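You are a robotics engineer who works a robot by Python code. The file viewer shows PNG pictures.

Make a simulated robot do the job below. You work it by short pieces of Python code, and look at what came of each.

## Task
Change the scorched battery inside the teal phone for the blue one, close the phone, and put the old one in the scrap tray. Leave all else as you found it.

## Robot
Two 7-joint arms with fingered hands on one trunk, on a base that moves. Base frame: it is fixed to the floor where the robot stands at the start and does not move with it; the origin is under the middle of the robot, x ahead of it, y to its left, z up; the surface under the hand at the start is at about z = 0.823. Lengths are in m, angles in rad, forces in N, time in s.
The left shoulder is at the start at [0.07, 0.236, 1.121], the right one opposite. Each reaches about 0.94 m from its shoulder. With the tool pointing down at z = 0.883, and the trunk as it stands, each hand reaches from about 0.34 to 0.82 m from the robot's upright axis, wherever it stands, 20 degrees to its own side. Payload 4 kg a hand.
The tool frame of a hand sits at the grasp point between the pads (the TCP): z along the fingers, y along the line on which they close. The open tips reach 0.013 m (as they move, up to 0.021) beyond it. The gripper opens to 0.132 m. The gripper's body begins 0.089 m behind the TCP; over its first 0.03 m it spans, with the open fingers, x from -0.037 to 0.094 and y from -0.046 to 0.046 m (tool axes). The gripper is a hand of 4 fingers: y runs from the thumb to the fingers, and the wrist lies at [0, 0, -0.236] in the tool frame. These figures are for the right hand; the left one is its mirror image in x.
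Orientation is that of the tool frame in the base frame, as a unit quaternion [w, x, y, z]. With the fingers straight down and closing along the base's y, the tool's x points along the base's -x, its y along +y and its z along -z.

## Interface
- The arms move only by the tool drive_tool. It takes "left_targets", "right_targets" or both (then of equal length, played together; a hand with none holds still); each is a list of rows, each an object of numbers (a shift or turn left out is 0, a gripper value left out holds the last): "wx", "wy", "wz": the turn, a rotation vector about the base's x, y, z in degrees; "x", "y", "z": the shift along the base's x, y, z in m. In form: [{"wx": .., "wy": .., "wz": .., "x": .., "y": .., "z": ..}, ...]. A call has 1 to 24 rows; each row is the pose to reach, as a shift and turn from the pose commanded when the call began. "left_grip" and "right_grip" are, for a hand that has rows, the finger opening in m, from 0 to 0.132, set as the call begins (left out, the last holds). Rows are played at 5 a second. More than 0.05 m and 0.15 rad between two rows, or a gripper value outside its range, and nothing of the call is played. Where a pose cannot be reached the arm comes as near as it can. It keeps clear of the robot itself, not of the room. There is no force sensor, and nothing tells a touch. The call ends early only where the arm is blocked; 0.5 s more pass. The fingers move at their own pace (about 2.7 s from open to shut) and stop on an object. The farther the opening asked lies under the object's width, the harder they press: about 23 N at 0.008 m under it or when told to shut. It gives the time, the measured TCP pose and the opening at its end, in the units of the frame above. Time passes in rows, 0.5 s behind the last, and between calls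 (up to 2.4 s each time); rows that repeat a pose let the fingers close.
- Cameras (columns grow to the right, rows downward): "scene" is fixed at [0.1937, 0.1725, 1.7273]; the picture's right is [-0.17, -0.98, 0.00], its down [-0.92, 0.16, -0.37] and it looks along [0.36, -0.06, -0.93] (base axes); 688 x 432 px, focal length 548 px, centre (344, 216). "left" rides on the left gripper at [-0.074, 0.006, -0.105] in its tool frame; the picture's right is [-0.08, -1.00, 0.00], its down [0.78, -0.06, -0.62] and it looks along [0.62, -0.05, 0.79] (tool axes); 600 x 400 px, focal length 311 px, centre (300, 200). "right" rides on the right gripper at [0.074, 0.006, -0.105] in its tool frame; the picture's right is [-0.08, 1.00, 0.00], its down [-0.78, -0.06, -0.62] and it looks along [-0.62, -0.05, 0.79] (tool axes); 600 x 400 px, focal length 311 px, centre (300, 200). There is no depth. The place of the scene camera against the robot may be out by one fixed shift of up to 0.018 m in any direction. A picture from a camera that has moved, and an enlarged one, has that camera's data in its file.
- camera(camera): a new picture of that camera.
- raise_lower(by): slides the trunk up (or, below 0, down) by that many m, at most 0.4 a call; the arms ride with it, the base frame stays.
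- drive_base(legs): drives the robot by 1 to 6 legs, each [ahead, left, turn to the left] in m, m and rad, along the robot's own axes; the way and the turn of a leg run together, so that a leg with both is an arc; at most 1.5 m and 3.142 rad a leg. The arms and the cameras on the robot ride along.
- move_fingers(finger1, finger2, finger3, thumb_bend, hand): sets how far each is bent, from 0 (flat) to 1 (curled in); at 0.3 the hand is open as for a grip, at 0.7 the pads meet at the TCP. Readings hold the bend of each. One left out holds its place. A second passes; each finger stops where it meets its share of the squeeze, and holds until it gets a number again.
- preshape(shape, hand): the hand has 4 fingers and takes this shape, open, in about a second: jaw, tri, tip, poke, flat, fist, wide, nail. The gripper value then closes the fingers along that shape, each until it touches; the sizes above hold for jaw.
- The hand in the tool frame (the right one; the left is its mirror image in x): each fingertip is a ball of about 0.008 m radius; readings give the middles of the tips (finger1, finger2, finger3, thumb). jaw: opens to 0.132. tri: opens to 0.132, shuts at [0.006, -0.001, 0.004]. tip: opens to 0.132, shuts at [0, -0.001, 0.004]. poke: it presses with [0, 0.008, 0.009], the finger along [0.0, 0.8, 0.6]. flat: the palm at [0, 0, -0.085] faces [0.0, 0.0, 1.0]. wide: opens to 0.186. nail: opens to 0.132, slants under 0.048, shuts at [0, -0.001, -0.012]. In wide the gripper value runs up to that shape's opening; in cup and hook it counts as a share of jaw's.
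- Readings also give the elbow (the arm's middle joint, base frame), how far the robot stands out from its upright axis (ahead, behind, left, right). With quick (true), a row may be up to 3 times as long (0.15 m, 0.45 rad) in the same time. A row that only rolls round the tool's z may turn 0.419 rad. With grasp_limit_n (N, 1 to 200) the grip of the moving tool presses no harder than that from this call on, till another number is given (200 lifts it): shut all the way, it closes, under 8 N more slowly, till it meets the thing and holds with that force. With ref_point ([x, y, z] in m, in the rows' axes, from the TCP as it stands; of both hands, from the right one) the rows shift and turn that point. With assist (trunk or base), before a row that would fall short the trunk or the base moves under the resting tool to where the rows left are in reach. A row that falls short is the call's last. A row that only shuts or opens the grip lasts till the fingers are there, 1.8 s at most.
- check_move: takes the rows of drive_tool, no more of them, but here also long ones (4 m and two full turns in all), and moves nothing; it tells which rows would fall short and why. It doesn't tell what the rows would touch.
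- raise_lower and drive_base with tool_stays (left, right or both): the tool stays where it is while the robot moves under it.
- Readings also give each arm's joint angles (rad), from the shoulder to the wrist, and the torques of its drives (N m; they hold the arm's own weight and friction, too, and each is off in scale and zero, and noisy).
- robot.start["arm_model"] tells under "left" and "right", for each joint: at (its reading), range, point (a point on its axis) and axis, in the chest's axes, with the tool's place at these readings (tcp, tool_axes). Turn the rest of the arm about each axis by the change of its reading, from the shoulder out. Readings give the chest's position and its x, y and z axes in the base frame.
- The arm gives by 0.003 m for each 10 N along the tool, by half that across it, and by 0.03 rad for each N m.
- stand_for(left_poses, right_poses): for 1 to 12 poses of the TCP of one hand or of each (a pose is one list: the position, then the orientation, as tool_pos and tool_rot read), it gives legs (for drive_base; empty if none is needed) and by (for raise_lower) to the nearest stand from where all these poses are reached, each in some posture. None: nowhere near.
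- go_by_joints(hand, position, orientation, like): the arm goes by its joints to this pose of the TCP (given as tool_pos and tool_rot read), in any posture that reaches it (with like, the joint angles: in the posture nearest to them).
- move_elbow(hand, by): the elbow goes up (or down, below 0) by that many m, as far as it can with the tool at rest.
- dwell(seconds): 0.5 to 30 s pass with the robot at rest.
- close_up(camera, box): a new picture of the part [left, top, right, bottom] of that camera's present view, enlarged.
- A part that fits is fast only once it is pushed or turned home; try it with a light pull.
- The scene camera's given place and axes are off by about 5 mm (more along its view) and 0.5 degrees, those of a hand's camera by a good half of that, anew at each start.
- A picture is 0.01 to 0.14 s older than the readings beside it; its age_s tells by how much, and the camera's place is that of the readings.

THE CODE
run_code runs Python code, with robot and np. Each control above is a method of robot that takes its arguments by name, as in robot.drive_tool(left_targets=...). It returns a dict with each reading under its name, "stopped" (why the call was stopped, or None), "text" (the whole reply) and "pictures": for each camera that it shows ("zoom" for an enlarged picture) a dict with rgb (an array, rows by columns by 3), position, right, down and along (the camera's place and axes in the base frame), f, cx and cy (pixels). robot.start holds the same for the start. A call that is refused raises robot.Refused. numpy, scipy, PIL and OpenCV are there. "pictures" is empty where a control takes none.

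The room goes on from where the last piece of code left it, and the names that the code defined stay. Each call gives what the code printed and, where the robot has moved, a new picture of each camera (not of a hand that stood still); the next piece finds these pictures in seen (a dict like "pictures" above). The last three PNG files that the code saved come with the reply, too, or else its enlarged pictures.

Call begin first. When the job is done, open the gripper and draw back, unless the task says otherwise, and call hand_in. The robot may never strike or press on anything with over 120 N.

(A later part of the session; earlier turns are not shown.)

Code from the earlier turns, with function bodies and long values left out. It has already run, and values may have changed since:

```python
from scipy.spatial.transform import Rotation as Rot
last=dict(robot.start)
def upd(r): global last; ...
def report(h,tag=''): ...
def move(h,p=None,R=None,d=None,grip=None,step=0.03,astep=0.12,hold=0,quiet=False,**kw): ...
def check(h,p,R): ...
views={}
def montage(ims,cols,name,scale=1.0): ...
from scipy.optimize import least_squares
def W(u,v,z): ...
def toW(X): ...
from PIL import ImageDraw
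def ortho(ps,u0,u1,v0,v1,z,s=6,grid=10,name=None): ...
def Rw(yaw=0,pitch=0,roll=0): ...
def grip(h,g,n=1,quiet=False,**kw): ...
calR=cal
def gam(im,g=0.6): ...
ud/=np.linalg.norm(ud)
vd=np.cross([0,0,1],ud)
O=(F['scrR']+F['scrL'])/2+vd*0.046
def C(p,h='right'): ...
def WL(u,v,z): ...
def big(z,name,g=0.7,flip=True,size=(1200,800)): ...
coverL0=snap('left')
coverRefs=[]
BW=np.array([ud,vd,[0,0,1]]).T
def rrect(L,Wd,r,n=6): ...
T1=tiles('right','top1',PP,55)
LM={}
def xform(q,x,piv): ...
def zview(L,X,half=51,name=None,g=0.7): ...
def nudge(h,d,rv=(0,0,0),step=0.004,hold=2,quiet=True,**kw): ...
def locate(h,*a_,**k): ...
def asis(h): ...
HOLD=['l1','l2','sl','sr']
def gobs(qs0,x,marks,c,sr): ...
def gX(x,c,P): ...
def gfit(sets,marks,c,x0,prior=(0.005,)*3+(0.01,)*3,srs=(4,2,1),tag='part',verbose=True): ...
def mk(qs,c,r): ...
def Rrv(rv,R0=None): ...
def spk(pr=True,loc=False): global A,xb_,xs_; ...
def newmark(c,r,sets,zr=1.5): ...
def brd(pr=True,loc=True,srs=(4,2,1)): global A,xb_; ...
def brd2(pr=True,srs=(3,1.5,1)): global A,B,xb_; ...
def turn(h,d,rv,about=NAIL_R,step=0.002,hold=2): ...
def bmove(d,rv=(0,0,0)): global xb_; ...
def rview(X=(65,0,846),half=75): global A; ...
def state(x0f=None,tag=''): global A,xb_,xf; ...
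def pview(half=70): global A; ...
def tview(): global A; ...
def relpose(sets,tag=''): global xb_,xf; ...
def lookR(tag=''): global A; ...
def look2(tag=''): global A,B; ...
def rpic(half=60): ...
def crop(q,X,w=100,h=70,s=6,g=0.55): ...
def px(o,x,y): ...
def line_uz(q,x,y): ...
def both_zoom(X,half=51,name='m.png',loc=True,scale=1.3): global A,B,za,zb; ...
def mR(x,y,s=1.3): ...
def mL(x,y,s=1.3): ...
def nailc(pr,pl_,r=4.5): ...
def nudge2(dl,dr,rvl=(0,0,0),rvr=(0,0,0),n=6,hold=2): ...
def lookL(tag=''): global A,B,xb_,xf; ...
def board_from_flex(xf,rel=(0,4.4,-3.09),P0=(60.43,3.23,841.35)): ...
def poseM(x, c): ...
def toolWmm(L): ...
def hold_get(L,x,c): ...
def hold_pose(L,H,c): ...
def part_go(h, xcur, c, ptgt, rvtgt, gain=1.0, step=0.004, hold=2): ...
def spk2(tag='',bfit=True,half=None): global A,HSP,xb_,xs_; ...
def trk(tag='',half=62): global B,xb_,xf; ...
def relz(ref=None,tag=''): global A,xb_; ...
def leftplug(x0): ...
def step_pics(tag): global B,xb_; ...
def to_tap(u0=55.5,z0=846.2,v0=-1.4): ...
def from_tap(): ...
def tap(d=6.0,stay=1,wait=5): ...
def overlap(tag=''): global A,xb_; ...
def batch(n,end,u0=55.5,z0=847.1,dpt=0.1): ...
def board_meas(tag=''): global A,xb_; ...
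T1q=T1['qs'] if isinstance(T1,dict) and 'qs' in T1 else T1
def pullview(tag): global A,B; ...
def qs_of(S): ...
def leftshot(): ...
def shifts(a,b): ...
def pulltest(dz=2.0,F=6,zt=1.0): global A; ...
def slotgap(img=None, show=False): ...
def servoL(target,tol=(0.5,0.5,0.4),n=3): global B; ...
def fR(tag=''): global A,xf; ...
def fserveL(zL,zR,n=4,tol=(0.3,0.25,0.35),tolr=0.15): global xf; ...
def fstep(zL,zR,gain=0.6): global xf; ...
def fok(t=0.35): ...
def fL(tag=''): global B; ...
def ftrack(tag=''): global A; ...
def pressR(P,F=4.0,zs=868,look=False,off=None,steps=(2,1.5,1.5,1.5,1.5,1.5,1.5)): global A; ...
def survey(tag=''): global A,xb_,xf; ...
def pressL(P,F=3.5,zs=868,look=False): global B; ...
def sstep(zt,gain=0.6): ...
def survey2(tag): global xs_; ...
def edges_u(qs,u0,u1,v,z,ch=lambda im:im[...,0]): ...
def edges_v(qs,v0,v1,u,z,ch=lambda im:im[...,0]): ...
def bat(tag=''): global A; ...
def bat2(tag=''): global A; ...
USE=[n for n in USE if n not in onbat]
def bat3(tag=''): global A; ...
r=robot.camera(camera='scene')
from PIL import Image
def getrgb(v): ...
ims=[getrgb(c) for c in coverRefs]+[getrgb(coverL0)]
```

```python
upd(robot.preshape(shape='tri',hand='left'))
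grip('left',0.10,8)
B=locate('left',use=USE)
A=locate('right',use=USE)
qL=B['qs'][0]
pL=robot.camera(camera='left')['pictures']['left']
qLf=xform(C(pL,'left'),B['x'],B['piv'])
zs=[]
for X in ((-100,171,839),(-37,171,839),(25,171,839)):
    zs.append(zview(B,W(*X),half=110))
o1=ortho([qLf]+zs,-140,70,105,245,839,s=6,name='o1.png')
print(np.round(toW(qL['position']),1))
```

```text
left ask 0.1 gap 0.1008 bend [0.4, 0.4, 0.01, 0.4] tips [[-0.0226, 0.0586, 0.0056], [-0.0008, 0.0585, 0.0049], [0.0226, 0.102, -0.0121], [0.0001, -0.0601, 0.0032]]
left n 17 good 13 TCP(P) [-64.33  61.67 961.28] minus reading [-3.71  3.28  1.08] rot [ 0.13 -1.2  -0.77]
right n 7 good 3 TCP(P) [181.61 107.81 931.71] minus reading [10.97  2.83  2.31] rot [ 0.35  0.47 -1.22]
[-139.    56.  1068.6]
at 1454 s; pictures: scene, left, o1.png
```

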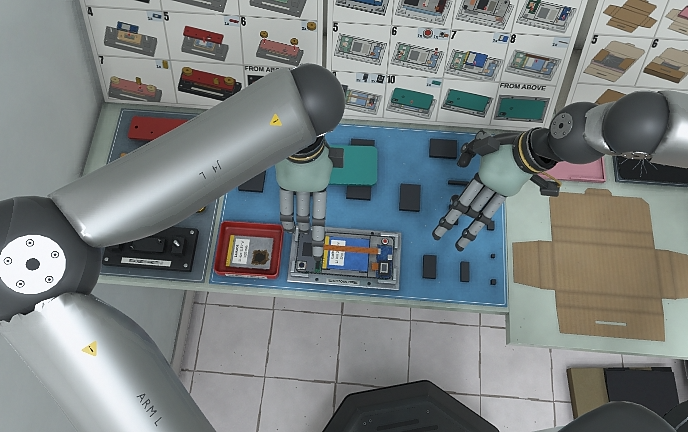

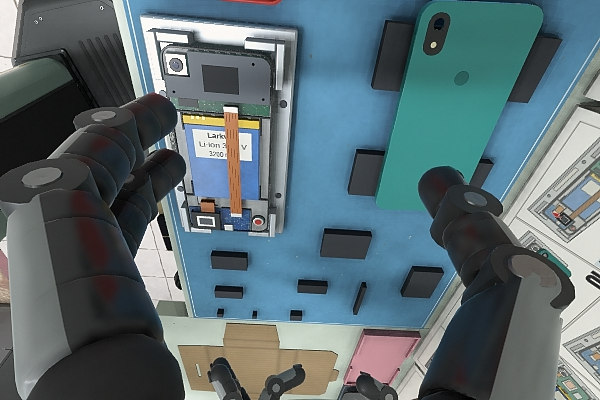

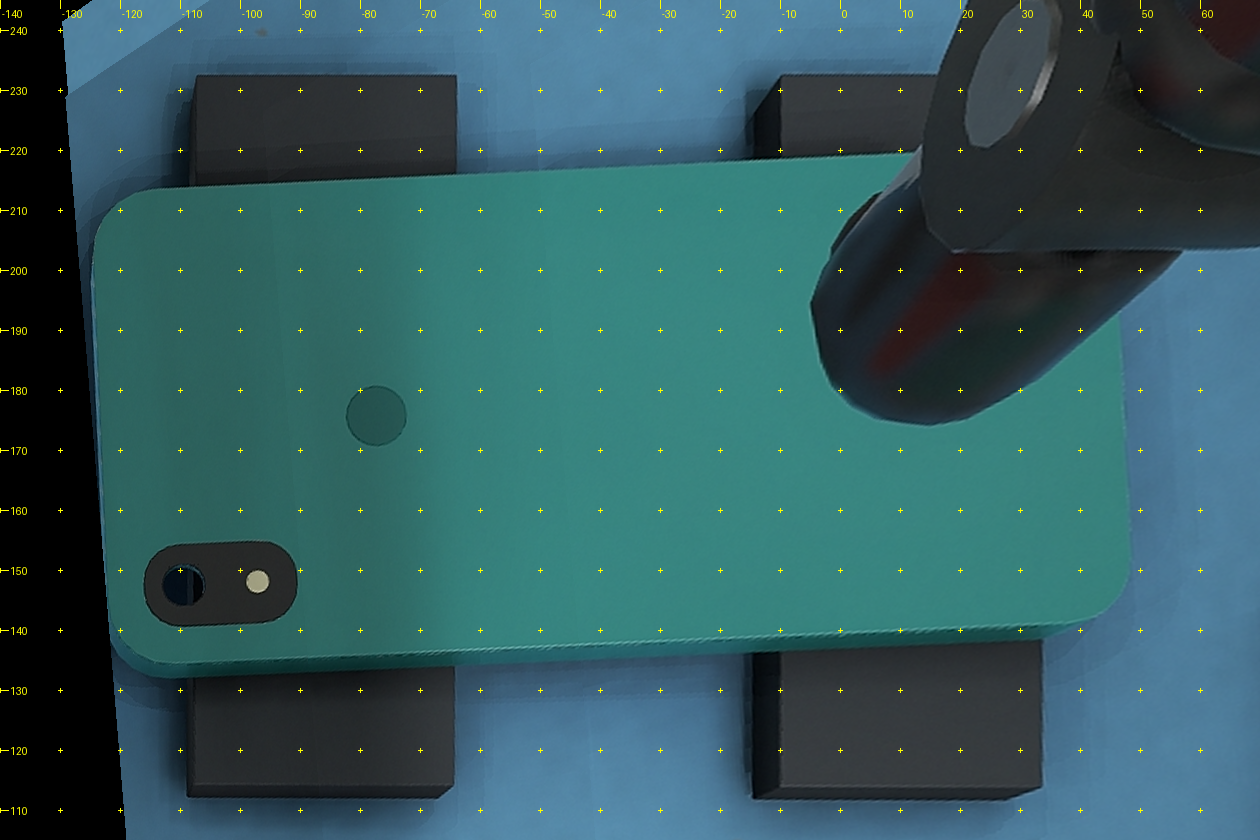

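```python
from scipy.ndimage import map_coordinates
def tealness(c):
    c=c.astype(float); r,g,b=c[...,0],c[...,1],c[...,2]
    return np.minimum((g-r)/(g+r+8)/0.14,((g-b)/(g+b+8)+0.085)/0.05)
def outline(L,Wd,r,ds=4.0):
    P=[];N=[]
    for u in np.arange(-L+r+1,L-r,ds): P+=[(u,Wd),(u,-Wd)]; N+=[(0,1),(0,-1)]
    for v in np.arange(-Wd+r+1,Wd-r,ds): P+=[(L,v),(-L,v)]; N+=[(1,0),(-1,0)]
    for (cx,cy,a0) in ((L-r,Wd-r,0),(-L+r,Wd-r,90),(-L+r,-Wd+r,180),(L-r,-Wd+r,270)):
        for a in np.radians([a0+22,a0+45,a0+68]): P.append((cx+r*np.cos(a),cy+r*np.sin(a))); N.append((np.cos(a),np.sin(a)))
    return np.array(P),np.array(N)
def toB(X): return O+(np.array(X)[...,0:1]*ud+np.array(X)[...,1:2]*vd+np.array(X)[...,2:3]*np.array([0,0,1.]))/1000
def projN(q,X):
    D=toB(X)-q['position']; a=D@q['along']
    return np.stack([q['cx']+q['f']*(D@q['right'])/a,q['cy']+q['f']*(D@q['down'])/a],-1),a
def cpose(x,P): return Rot.from_rotvec(np.radians(x[3:6])).apply(P)+x[:3]
CS=[84.5,39.8,9.5,8.0]
def cover_edges(q,x,sr,cs):
    P,N=outline(*cs[:3]); cam=Rot.from_rotvec(np.radians(x[3:6])).inv().apply(toW(q['position'])-x[:3])
    T=tealness(q['rgb']); H,Wi=T.shape; ob=[]
    s=np.arange(-sr-1.2,sr+1.2,0.05)
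    for p,n in zip(P,N):
        side=(cam[:2]-p)@n>0; z=-cs[3] if side else 0
        X=np.c_[p[0]+s*n[0],p[1]+s*n[1],np.full(len(s),z)]
        uv,a=projN(q,cpose(x,X))
        if a.min()<0.02 or uv.min()<2 or uv[:,0].max()>Wi-2 or uv[:,1].max()>H-2: continue
        t=map_coordinates(T,[uv[:,1]-0.5,uv[:,0]-0.5],order=1)
        if t[:16].min()<1: continue
        k=np.where(t<1)[0]
        if len(k)==0 or k[0]>len(s)-20: continue
        k=k[0]
        c=np.stack([map_coordinates(q['rgb'][...,j].astype(float),[uv[:,1]-0.5,uv[:,0]-0.5],order=1) for j in range(3)],-1)
        pxmm=np.linalg.norm(uv[-1]-uv[0])/(s[-1]-s[0]); w=int(max(3,min(14,2.0/pxmm/0.05)))
        i0,i1=max(k-w,0),min(k+w,len(s)-1); dc=c[i1]-c[i0]
        if np.linalg.norm(dc)<12: continue
        f=(c[i0:i1+1]-c[i0])@dc/(dc@dc); e=i0+np.sum(1-np.clip(f,0,1))-0.5
        ob.append((np.array([np.interp(e,np.arange(len(s)),uv[:,0]),np.interp(e,np.arange(len(s)),uv[:,1])]),z,pxmm))
    return ob
def sdf(p,cs):
    d=np.abs(p)-[cs[0]-cs[2],cs[1]-cs[2]]
    return np.linalg.norm(np.maximum(d,0),axis=-1)+np.minimum(d.max(-1),0)-cs[2]
def backloc(q,uv,z,x):
    d=q['along']+np.outer((uv[:,0]-q['cx'])/q['f'],q['right'])+np.outer((uv[:,1]-q['cy'])/q['f'],q['down'])
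    Ri=Rot.from_rotvec(np.radians(x[3:6])).inv(); o=Ri.apply(toW(q['position'])-x[:3]); d=Ri.apply(d@BW)
    return (o+d*((z-o[2])/d[:,2])[:,None])[:,:2]
def cfit(qs,x0,srs=(4,2,1),sig=(50,50,50,20,20,20),cs=None,free=False,verbose=True,name=None):
    cs=list(cs or CS); x=np.array(x0,float); x0=x.copy()
    for sr in srs:
        obs=[(q,cover_edges(q,x,sr,cs)) for q in qs]; obs=[(q,np.array([o[0] for o in ob]),np.array([o[1] for o in ob])) for q,ob in obs if len(ob)]
        def res(y):
            c=list(y[6:10]) if free else cs
            return np.concatenate([sdf(backloc(q,uv,np.where(z<0,-c[3],0),y[:6]),c) for q,uv,z in obs]+[(y[:6]-x0)/np.array(sig)*0.15])
        s=least_squares(res,np.r_[x,cs] if free else x,loss='cauchy',f_scale=max(0.15,sr/6)); x=s.x[:6]
        if free: cs=list(s.x[6:])
    e=s.fun[:-6]
    if verbose: print('cover',np.round(x,2),'n',len(e),'inl',int((np.abs(e)<0.3).sum()),'mad',round(np.median(np.abs(e)),3), np.round(cs,2) if free else '')
    if name:
        ims=[]
        for q,uv,z in obs:
            im=Image.fromarray(gam(q['rgb'],0.8)); d=ImageDraw.Draw(im); r=sdf(backloc(q,uv,np.where(z<0,-cs[3],0),x),cs)
            for (u,v),rr in zip(uv,r): d.ellipse([u-2,v-2,u+2,v+2],outline=(255,255,0) if abs(rr)<0.3 else (255,0,0))
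            ims.append(np.array(im))
        montage(ims[:6],2,name)
    return (x,cs) if free else x
print([type(c) for c in calR][:2], calR[0].keys() if isinstance(calR[0],dict) else len(calR[0]))
refq=[C(views[k]) for k in ['c0','c1','c2','c3','c4','c5','c6','side1z']]
xr,cs_=cfit(refq,[0,0,850.3,0,0,0],free=True,name='cf.png')
for q in refq: cfit([q],xr,cs=cs_,srs=(2,1),sig=(50,50,0.05,0.05,0.05,20))
```

```text
[<class 'dict'>, <class 'dict'>] dict_keys(['h', 'name', 'base', 'z', 'tool'])
cover [  0.32   0.04 849.44   0.42   0.4   -0.17] n 676 inl 471 mad 0.15 [84.91 39.96 10.78  6.62]
cover [  0.39   0.04 849.49  -0.06   0.37  -0.16] n 82 inl 65 mad 0.091 
cover [ -0.18  -0.13 849.55   0.51   0.37  -0.17] n 89 inl 74 mad 0.102 
cover [  0.16   0.28 848.21   0.41  -0.18  -0.37] n 80 inl 67 mad 0.082 
cover [ -0.42  -0.64 849.05   0.43   0.38  -0.01] n 38 inl 28 mad 0.109 
cover [  0.42   0.03 849.38   0.42   0.42  -0.26] n 109 inl 88 mad 0.068 
cover [  0.26  -0.02 849.91  -0.24   0.45  -0.3 ] n 108 inl 92 mad 0.087 
cover [  0.42   0.25 849.43   0.02   0.4   -0.19] n 97 inl 84 mad 0.083 
cover [ -0.16   0.04 849.46   0.4    0.41  -0.12] n 75 inl 64 mad 0.045
at 1454 s; pictures: cf.png
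```

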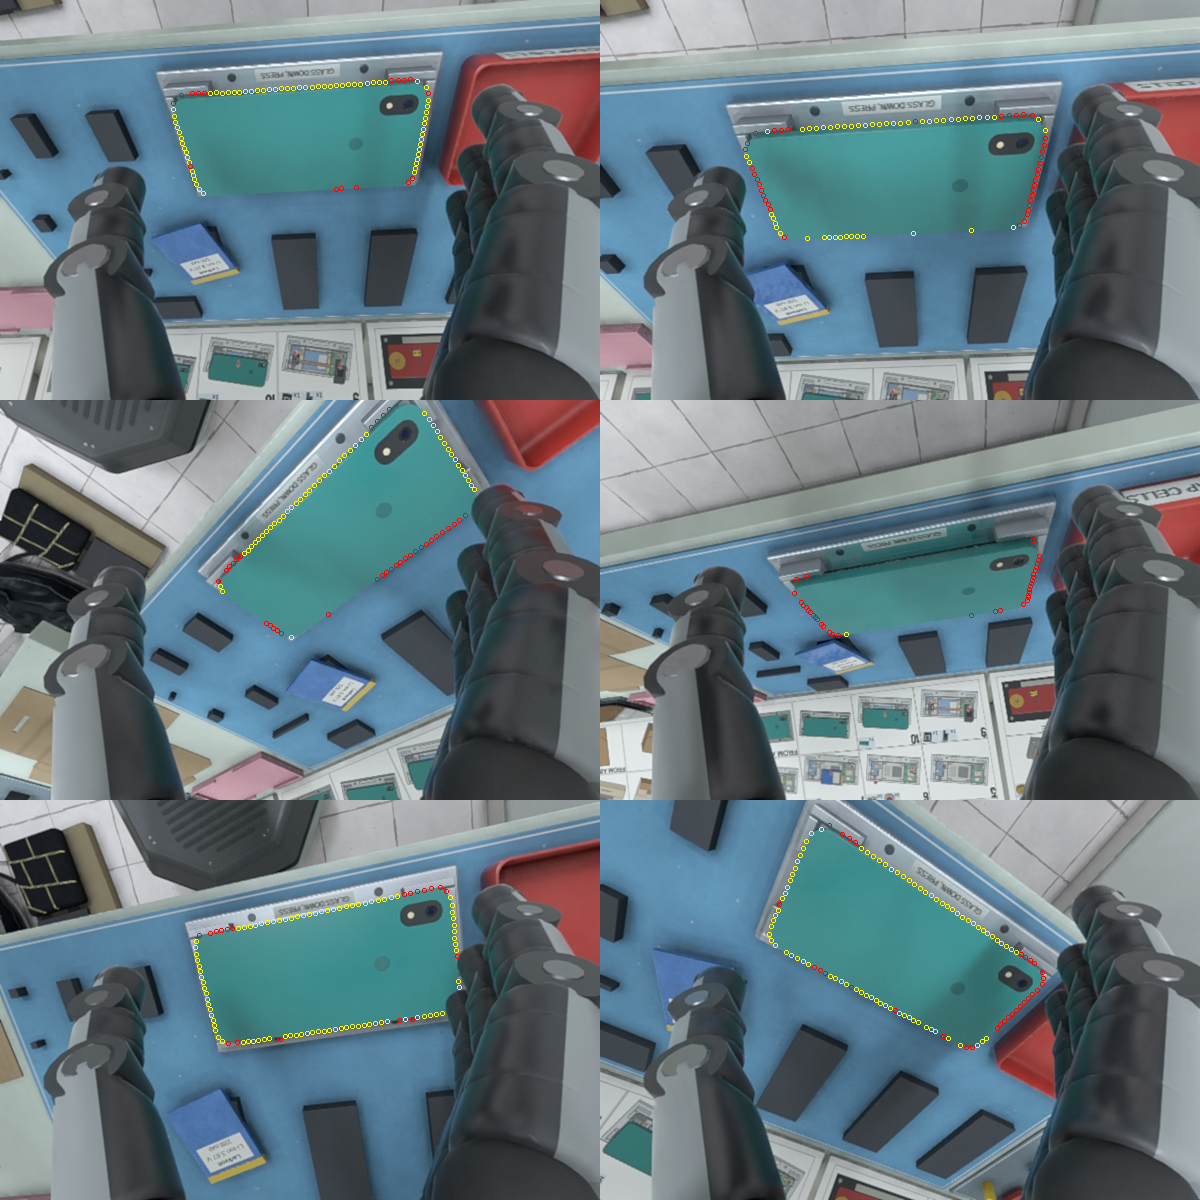

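```python
def tealness(c):
    c=c.astype(float); r,g,b=c[...,0],c[...,1],c[...,2]
    return np.minimum((g-r)/(g+r+8)/0.14,((g-b)/(g+b+8)+0.11)/0.05)
print(type(calR[0]['z']), len(calR[0]['z']) if isinstance(calR[0]['z'],list) else calR[0]['z']['f'])
zq=[]
for c in calR:
    zz=c['z'] if isinstance(c['z'],list) else [c['z']]
    q=[C(z) for z in zz]; zq.append(q)
    try: cfit(q,xr,cs=cs_,srs=(2,1),free=True,sig=(50,50,0.01,0.2,0.2,20))
    except Exception as e: print(e)
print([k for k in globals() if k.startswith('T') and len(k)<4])
print(type(T1), T1.keys() if isinstance(T1,dict) else len(T1))
```

```text
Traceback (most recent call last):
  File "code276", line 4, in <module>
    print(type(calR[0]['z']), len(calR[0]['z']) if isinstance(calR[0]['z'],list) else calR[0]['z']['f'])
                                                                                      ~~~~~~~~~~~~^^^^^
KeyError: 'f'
at 1454 s; pictures: none, as the robot has not moved
```

```python
print(len(T1q), np.round(toW(T1q[0]['position']),1), [round(q['f']) for q in T1q])
im=ortho(T1q,-98,98,-52,54,843,s=7,grid=10)
I=Image.fromarray(gam(im,0.7)); d=ImageDraw.Draw(I)
pp=rrect(84.9,39.95,10.8,10)+[0.8,1.3]
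d.line([((u+98)*7,(54-v)*7) for u,v in pp],fill=(255,0,255),width=1)
I.save('o2.png')
ims=[]
for (uc,vc) in ((-80,36),(81,36),(-80,-34),(81,-34)):
    im=ortho(T1q,uc-15,uc+15,vc-11,vc+11,843,s=20,grid=5); I=Image.fromarray(gam(im,0.7)); d=ImageDraw.Draw(I)
    d.line([((u-uc+15)*20,(vc+11-v)*20) for u,v in pp],fill=(255,0,255),width=1); ims.append(np.array(I))
montage(ims,2,'o3.png')
```

```text
11 [  -5.   -47.8 1035.1] [311, 1697, 1697, 1697, 1697, 1682, 1697, 1697, 1697, 1697, 1697]
at 1454 s; pictures: o2.png, o3.png
```

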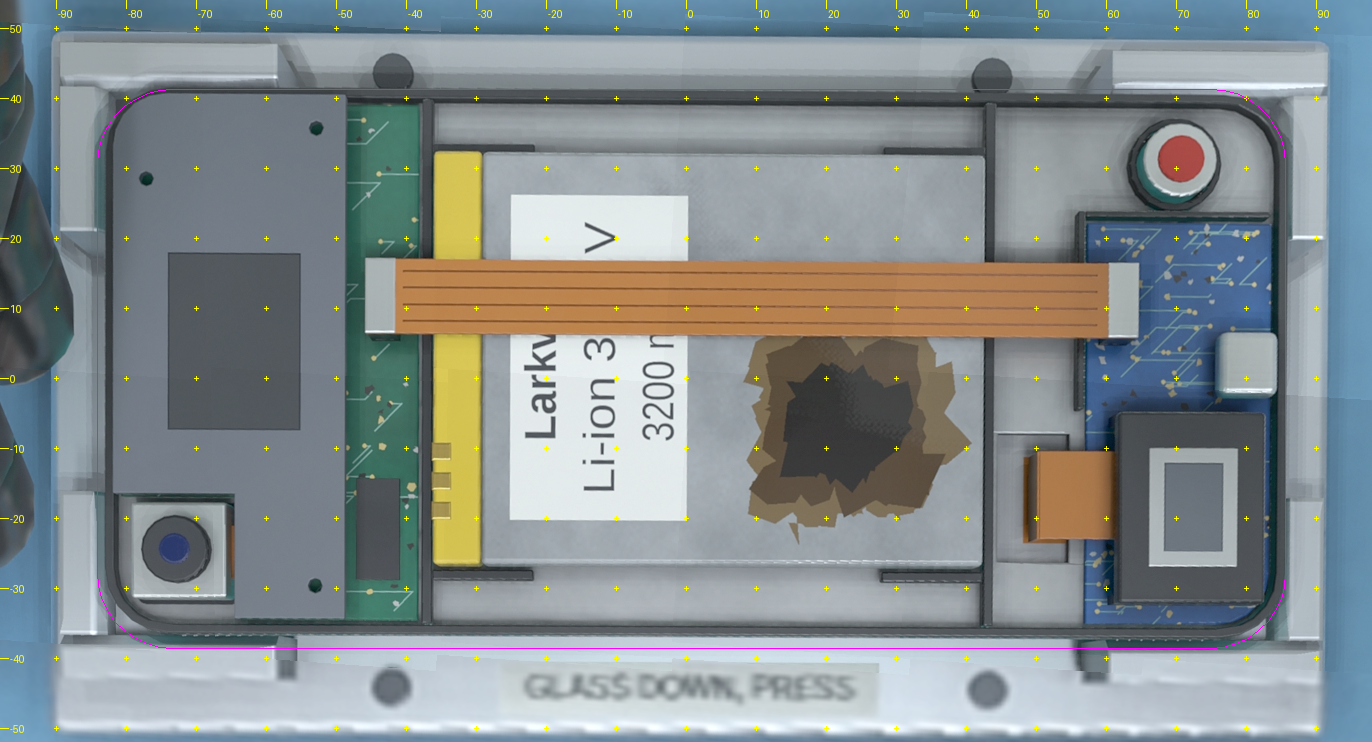

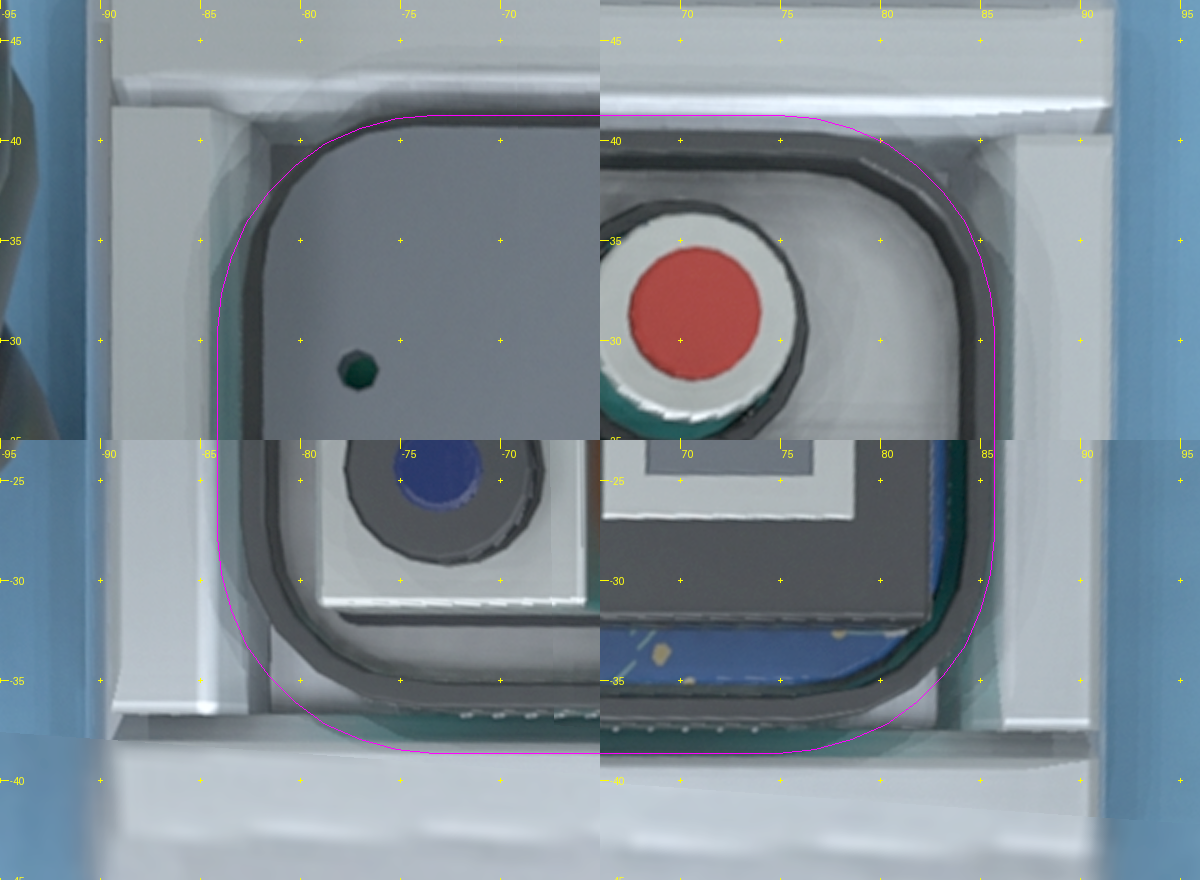

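```python
CS=[84.9,39.95,10.8,7.0]
xc=cfit([qLf]+zs,[-38.3,177.5,839,0,0,2.7],name='cf.png',sig=(50,50,5,2,2,20))
move('left',WL(-22,175,930),Rw(92.7),quiet=True,step=0.02)
move('left',WL(-22,175,875),Rw(92.7),step=0.012,hold=2)
def camviews(h,Xs,half=110,L=None):
    L=L or asis(h)
    p=robot.camera(camera=h)['pictures'][h]
    qs=[xform(C(p,h),L['x'],L['piv'])]
    for X in Xs:
        if (W(*X)-qs[0]['position'])@qs[0]['along']<0.03: continue
        qs.append(zview(L,W(*X),half=half))
    return L,qs
B,qs=camviews('left',[(-75,150,839),(-75,205,839),(-20,140,839),(-20,215,839),(40,178,839)],half=110)
xc=cfit(qs,xc,name='cf.png',sig=(50,50,5,2,2,20))
print('TCP',np.round(toW(B['p']),1), np.round(np.degrees(BW.T@(B['R']*Rw(90).inv()).as_rotvec()),2))
```

```text
cover [-38.18 177.41 839.03  -0.53  -0.48   2.39] n 231 inl 187 mad 0.067 
 left t 1457.5 pos [0.6541 0.0928 0.8717] err mm [ 0.3 -0.6 -1. ] rot err [-0.02 -0.16 -0.  ] gap 0.1008 stop None
cover [-38.26 174.32 840.66  -0.35  -0.5    2.39] n 198 inl 179 mad 0.053 
TCP [-24.2 179.2 875.3] [ 0.24 -1.15  2.02]
at 1457 s; pictures: scene, left, cf.png
```

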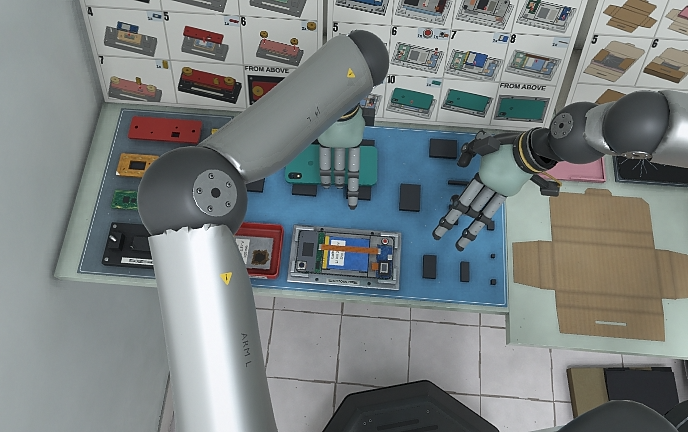

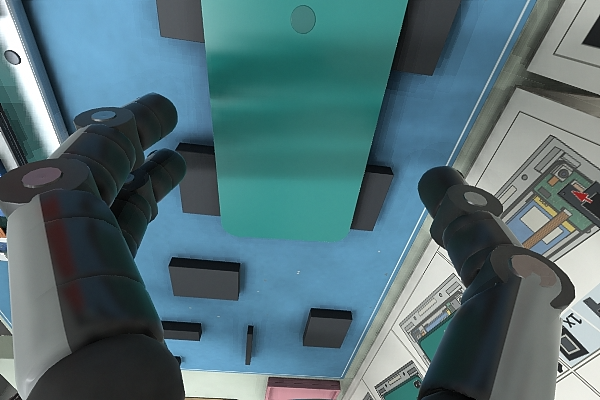

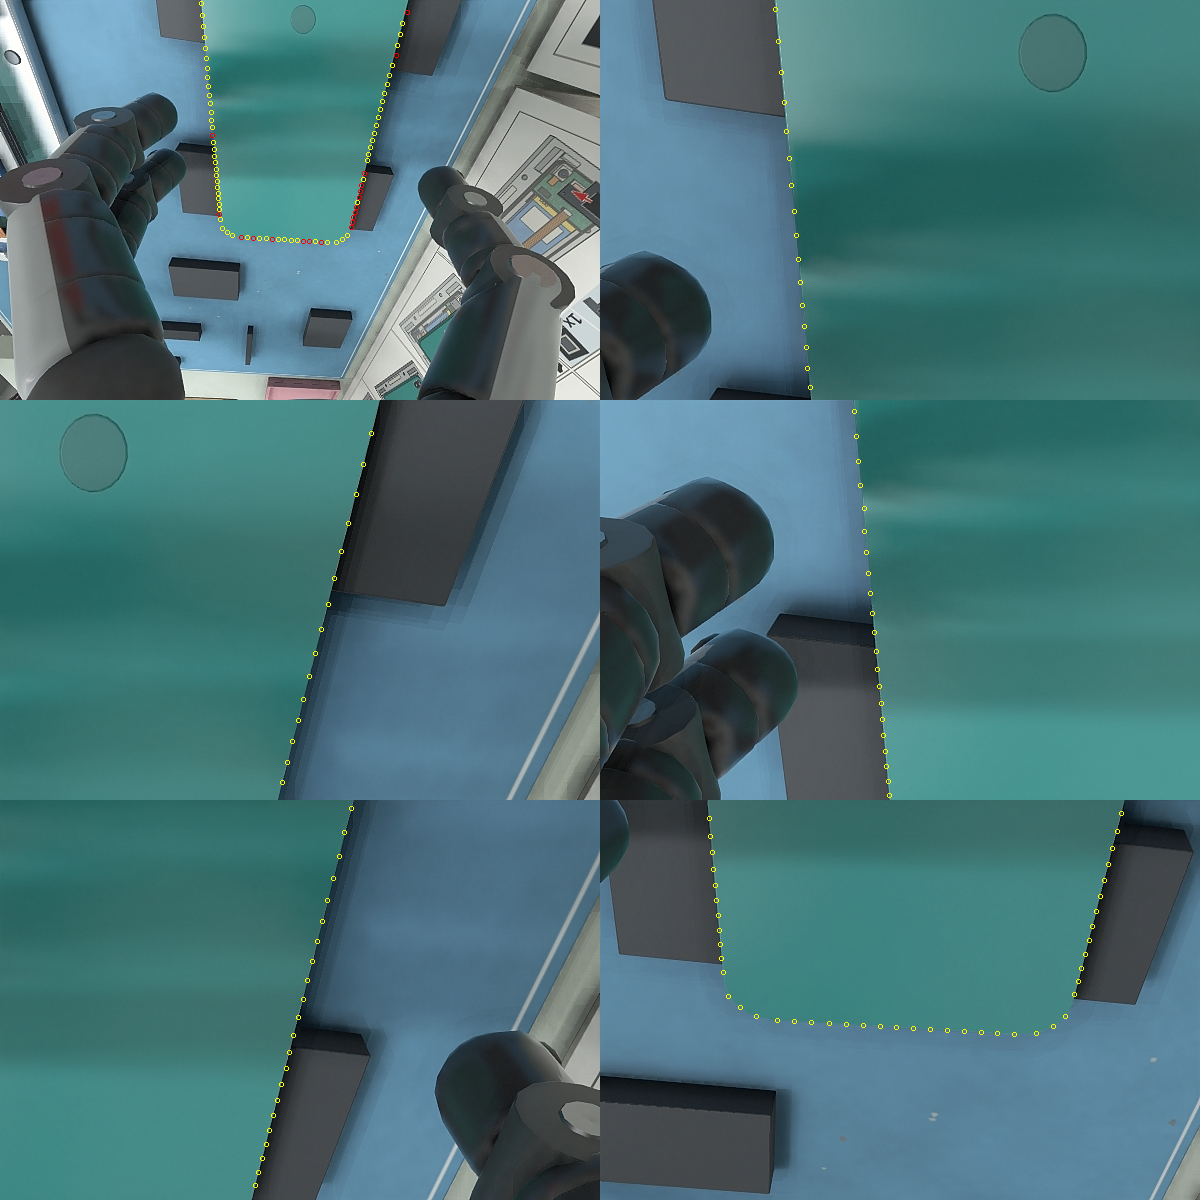

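```python
print(check('right',W(125,125,900),Rw(80,-30)))
move('right',W(125,125,900),Rw(80,-30),grip=0.09,step=0.012,hold=4)
nudge('left',[0,-5.1,-15],[-1.4,0.65,0.37],step=0.006,hold=2)
def relcover(h='left',x=None,name=None,verbose=True):
    global xc
    x=xc if x is None else x
    pts=[cpose(x,np.array(p,float)) for p in ((-35,-36,0),(-35,36,0),(20,-38,0),(20,38,0),(78,0,0))]
    L,qs=camviews(h,pts,half=110)
    xc=cfit(qs,x,name=name,sig=(50,50,5,2,2,20),verbose=verbose)
    Rc=Rot.from_rotvec(np.radians(xc[3:])); tips=[Rc.inv().apply(toW(L['p']+L['R'].apply(t))-xc[:3]) for t in last[h+'_fingertips']]
    Rt=Rot.from_matrix(BW.T@(L['R']*Rw(90).inv()).as_matrix()@BW)
    L['rel']=(Rc.inv().apply(toW(L['p'])-xc[:3]),np.degrees((Rc.inv()*Rt).as_rotvec()))
    if verbose: print('TCP in cover',np.round(L['rel'][0],2),'rot',np.round(L['rel'][1],2),'tips',np.round(tips,1).tolist())
    L['cq']=qs
    return L
B=relcover()
```

```text
every row is in reach
right fingertips at the last pose, as now bent (base frame): [[0.465, -0.017, 0.899], [0.537, -0.026, 0.907], [0.481, 0.02, 0.922], [0.598, -0.055, 0.909]]
 right t 1459.8 pos [ 0.5697 -0.0353  0.8998] err mm [ 0.1 -0.1 -0.2] rot err [ 0.33  0.19 -0.31] gap 0.0895 stop None
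cover [-40.17 174.25 840.4   -0.19  -0.56   2.36] n 190 inl 185 mad 0.058 
TCP in cover [13.44 -0.76 19.15] rot [-0.92  0.11  0.12] tips [[-9.0, -59.5, 14.5], [12.8, -59.3, 15.2], [36.3, -102.5, 32.8], [13.4, 59.3, 15.0]]
at 1461 s; pictures: scene, right, left, 10938_zoom.png, 10939_zoom.png, 10940_zoom.png
```

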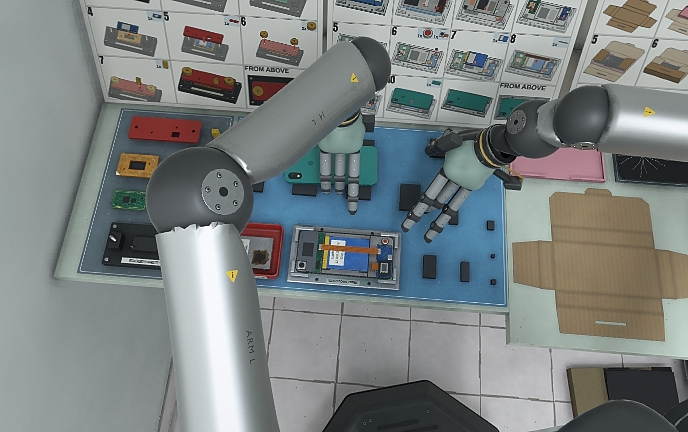

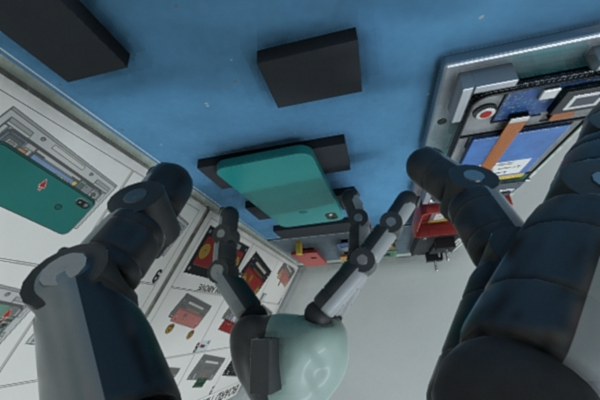

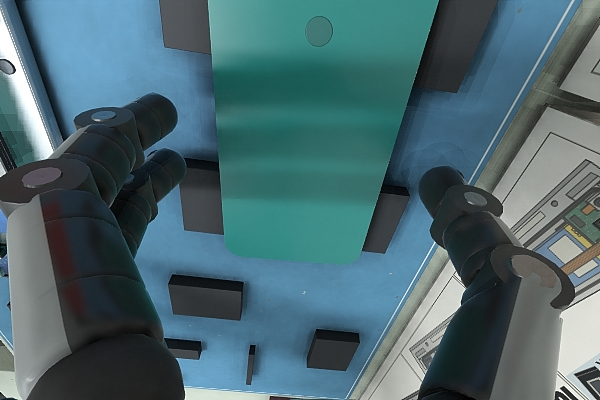

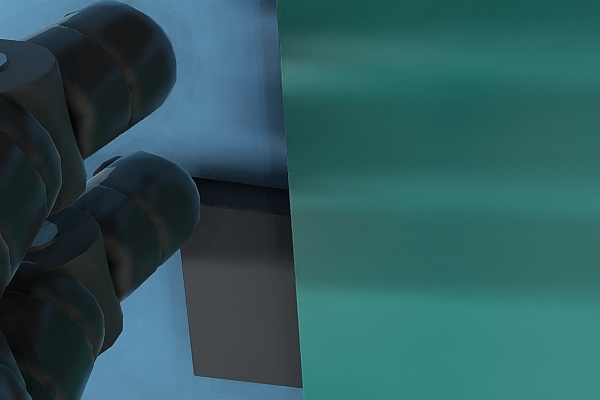

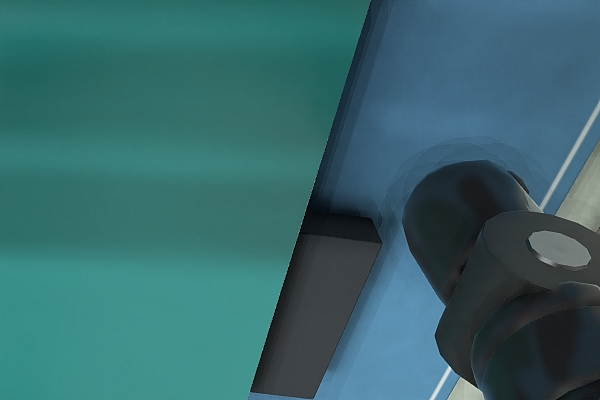

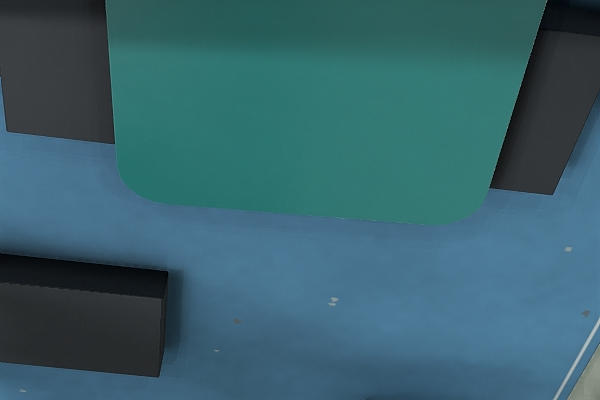

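```python
nudge('left',[0,0,-18.3],step=0.004,hold=2)
grip('left',0.088,4)
B=relcover()
A=asis('right')
za=zview(A,W(-25,172,838),half=90,name='za.png')
```

```text
left ask 0.088 gap 0.088 bend [0.44, 0.44, 0.01, 0.43] tips [[-0.0226, 0.0505, 0.0042], [0.0, 0.0512, 0.0053], [0.0235, 0.1029, -0.0124], [-0.0001, -0.0536, 0.0036]]
cover [-39.93 175.85 842.58  -0.27  -0.51   2.4 ] n 189 inl 186 mad 0.043 
TCP in cover [13.98 -1.7   1.2 ] rot [-0.83  0.11  0.1 ] tips [[-8.5, -52.3, -2.2], [14.1, -53.0, -3.4], [37.7, -104.4, 15.0], [13.8, 51.8, -3.2]]
at 1464 s; pictures: scene, left, za.png
```

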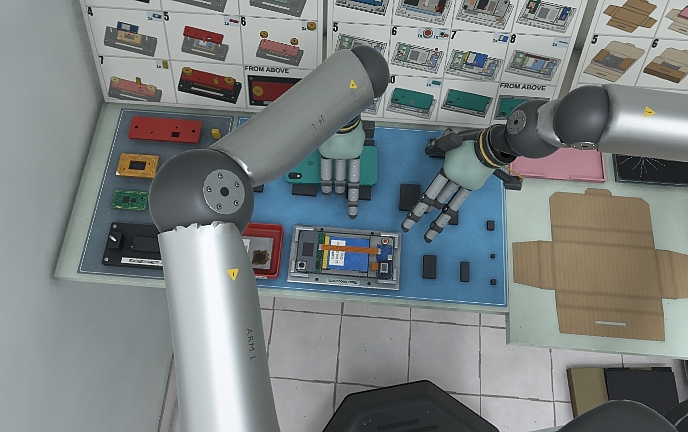

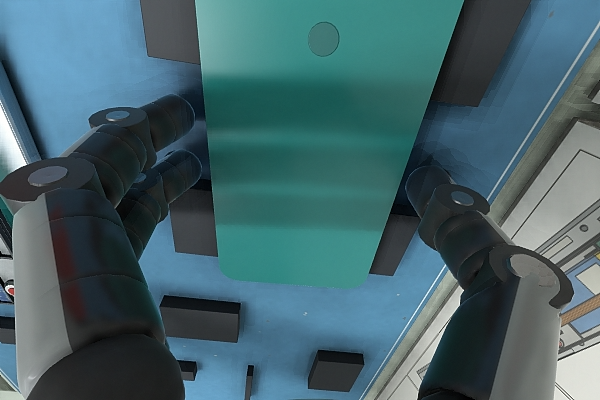

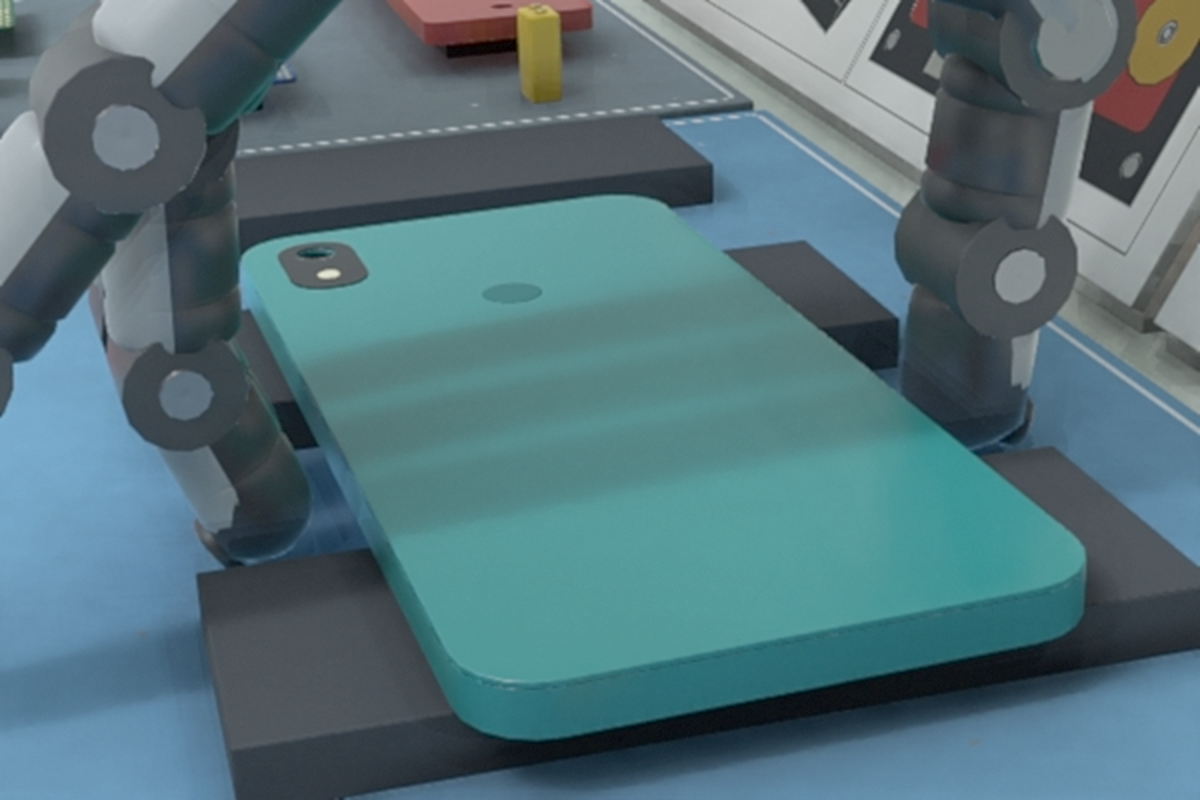

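```python
nudge('left',[0,0.6,-0.5],hold=2)
report('left')
grip('left',0.066,10,grasp_limit_n=6)
grip('left',0.066,6,grasp_limit_n=6)
B=relcover()
za=zview(A,W(-25,172,838),half=90,name='za.png')
```

```text
left t 1464.8 pos [0.6498 0.0941 0.8389] err mm [ 0.4 -0.4 -0. ] rot err [-0.05 -0.15  0.2 ] gap 0.0879 stop None
left ask 0.066 gap 0.0745 bend [0.48, 0.48, 0.24, 0.48] tips [[-0.023, 0.0448, 0.0049], [0.0003, 0.0447, 0.0041], [0.0228, 0.0795, 0.0032], [-0.0007, -0.0472, 0.0037]]
left ask 0.066 gap 0.0745 bend [0.48, 0.48, 0.24, 0.48] tips [[-0.023, 0.0448, 0.0049], [0.0003, 0.0447, 0.0041], [0.0228, 0.0795, 0.0032], [-0.0007, -0.0472, 0.0037]]
cover [-38.61 175.7  841.34  -0.3   -0.43   1.95] n 174 inl 168 mad 0.051 
TCP in cover [14.13 -1.57  0.37] rot [-0.73  0.1   0.53] tips [[-8.5, -46.6, -3.9], [14.8, -46.3, -3.2], [37.7, -80.9, -1.9], [13.0, 45.6, -3.9]]
at 1469 s; pictures: scene, left, za.png
```

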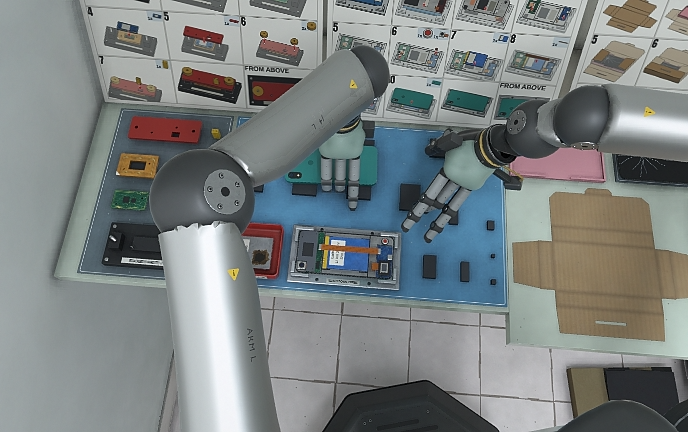

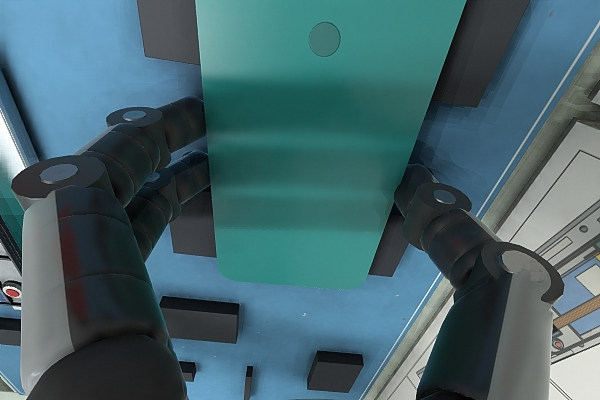

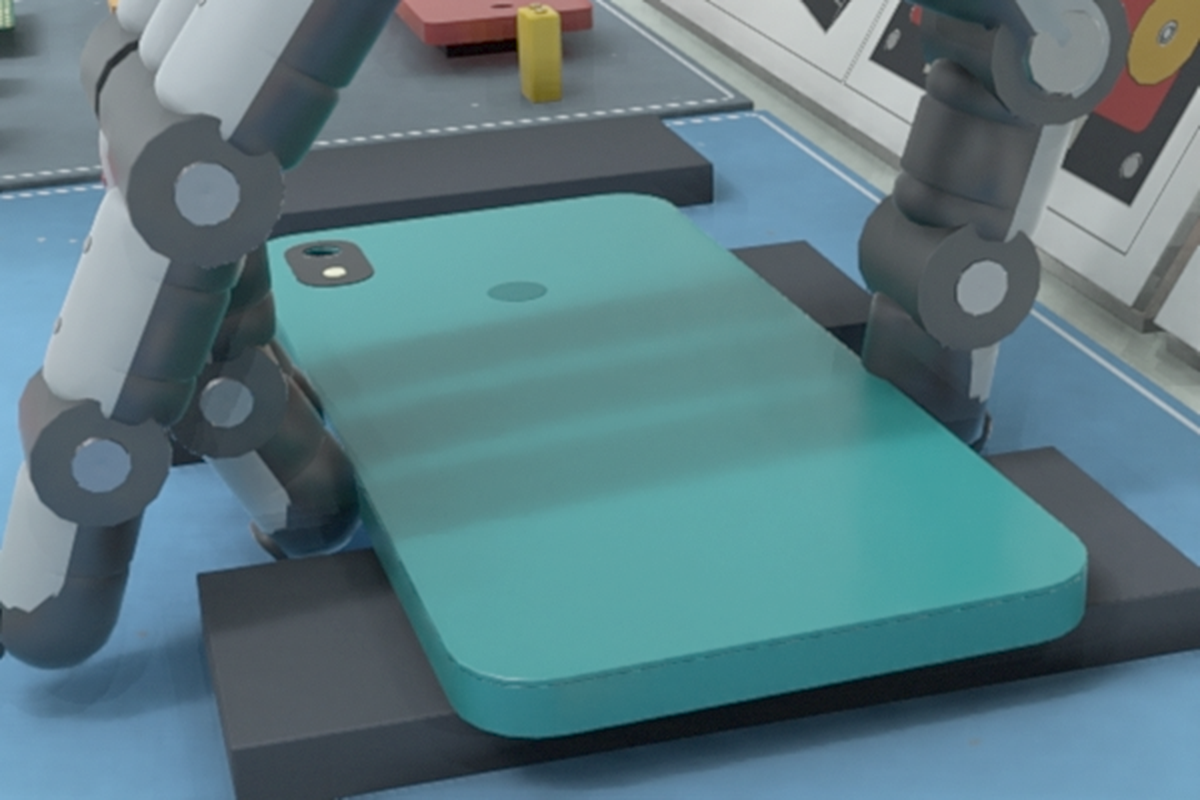

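```python
nudge('left',[0,0,6],step=0.002,hold=1)
B=relcover()
nudge('left',[0,0,24],step=0.005,hold=2)
B=relcover()
za=zview(A,W(-25,172,855),half=90,name='za.png')
print(last['left_finger_gap'],last['left_bend'])
```

```text
cover [-40.57 174.26 848.12  -0.59  -0.84   1.88] n 176 inl 172 mad 0.057 
TCP in cover [14.11 -1.65  0.45] rot [-0.52  0.36  0.54] tips [[-8.7, -45.8, -3.6], [14.8, -46.4, -3.2], [37.6, -81.0, -2.2], [12.9, 45.5, -3.7]]
numpy/_core/fromnumeric.py:3860: RuntimeWarning: Mean of empty slice.
  return _methods._mean(a, axis=axis, dtype=dtype,
numpy/_core/_methods.py:144: RuntimeWarning: invalid value encountered in scalar divide
  ret = ret.dtype.type(ret / rcount)
cover [-40.57 174.26 848.12  -0.59  -0.84   1.88] n 0 inl 0 mad nan 
TCP in cover [15.56 -2.31 23.77] rot [-0.49  0.49  0.58] tips [[-7.2, -46.5, 19.7], [16.3, -47.0, 20.1], [39.1, -81.6, 21.1], [14.4, 44.8, 19.7]]
0.0744 [0.48, 0.48, 0.24, 0.48]
at 1471 s; pictures: scene, left, za.png
```

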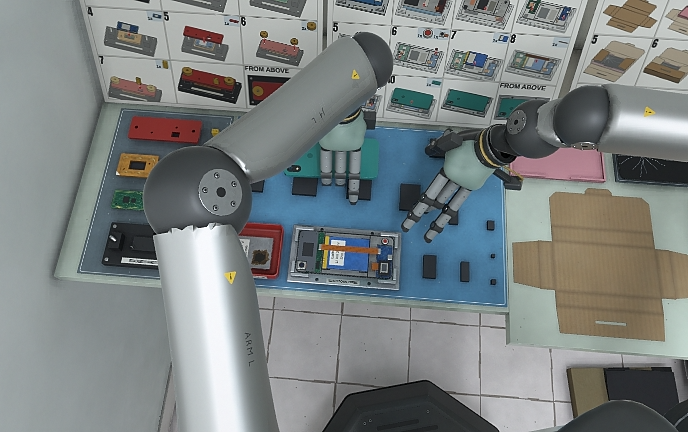

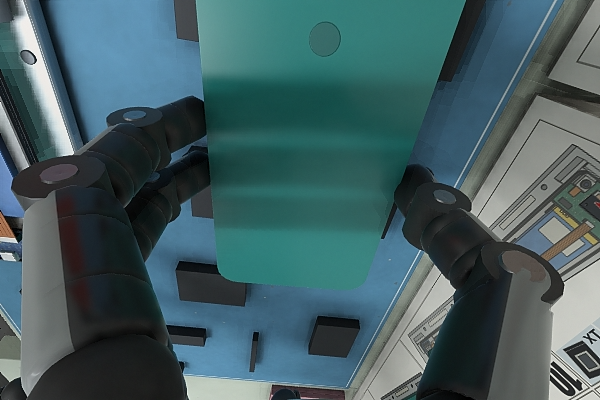

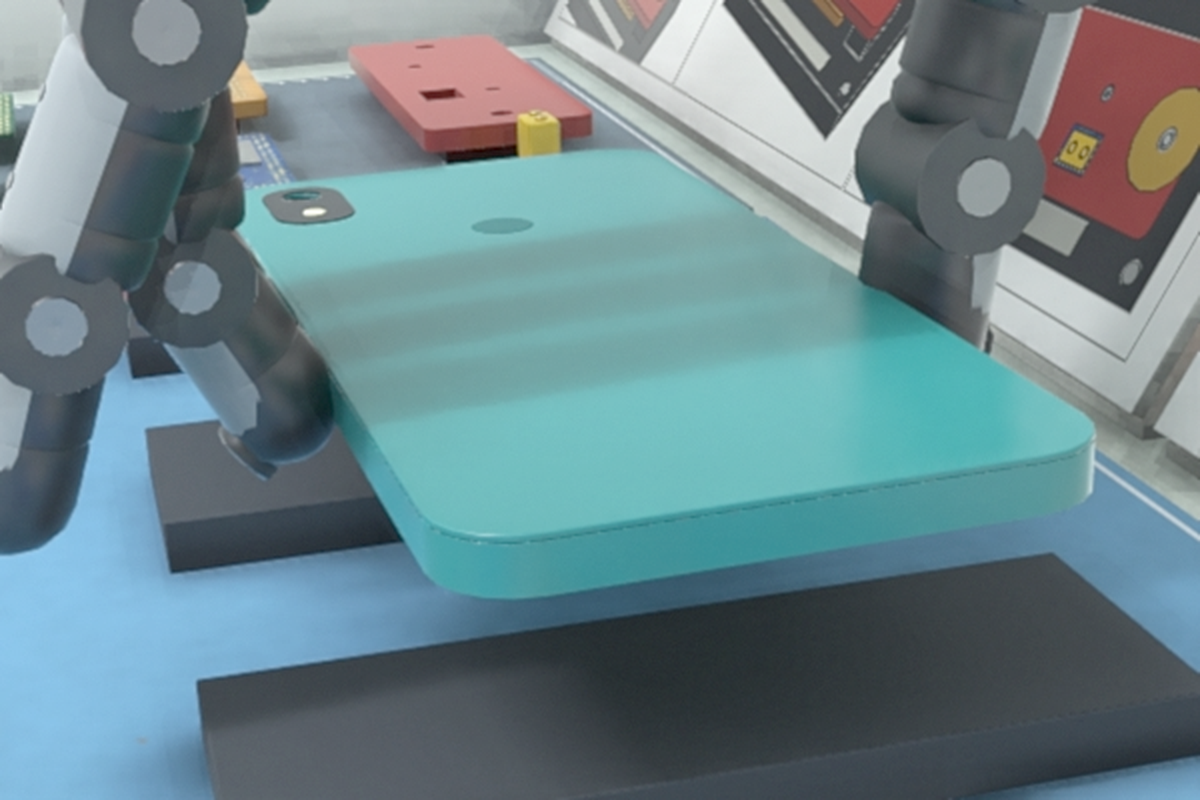

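```python
REL=(np.array([14.11,-1.65,0.45]),np.array([-0.52,0.36,0.54]))
def cover_from_tool(L,rel=None):
    rel=rel or REL
    Rt=Rot.from_matrix(BW.T@(L['R']*Rw(90).inv()).as_matrix()@BW)
    Rc=Rt*Rot.from_rotvec(np.radians(rel[1])).inv()
    return np.r_[toW(L['p'])-Rc.apply(rel[0]),np.degrees(Rc.as_rotvec())]
def inhand(verbose=True):
    global REL
    L=relcover(x=cover_from_tool(asis('left')),verbose=verbose); REL=L['rel']; return L
B=inhand()
print(check('right',W(128,-45,885),Rw(60,-25)))
move('right',W(140,40,915),Rw(72,-28),quiet=True,step=0.02)
move('right',W(128,-45,885),Rw(60,-25),grip=0.12,step=0.012,hold=4)
A=locate('right',use=USE+HOLD)
A=locate('right',use=USE+HOLD)
print(np.round(toW(A['qs'][0]['position']),1))
big(A['qs'][0],'za.png',0.8,flip=True)
```

```text
cover [-39.35 173.85 871.45  -0.52  -0.72   1.91] n 172 inl 158 mad 0.045 
TCP in cover [14.03 -1.63  0.49] rot [-0.56  0.37  0.55] tips [[-8.8, -45.8, -3.5], [14.7, -46.4, -3.2], [37.6, -80.9, -2.1], [12.9, 45.5, -3.7]]
every row is in reach
right fingertips at the last pose, as now bent (base frame): [[0.312, 0.057, 0.886], [0.367, 0.042, 0.88], [0.341, 0.087, 0.906], [0.444, -0.034, 0.881]]
 right t 1475.3 pos [0.4055 0.0041 0.8845] err mm [ 1.4  0.2 -0.5] rot err [ 0.2   0.29 -0.31] gap 0.12 stop None
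right n 0 good 0 TCP(P) [128.4  -43.17 885.62] minus reading [0.95 0.53 1.12] rot [ 0.77 -0.68 -0.17]
right n 0 good 0 TCP(P) [128.4  -43.17 885.62] minus reading [0.95 0.53 1.12] rot [ 0.77 -0.68 -0.17]
[ 223.1 -105.7  952.1]
at 1475 s; pictures: scene, right, za.png
```

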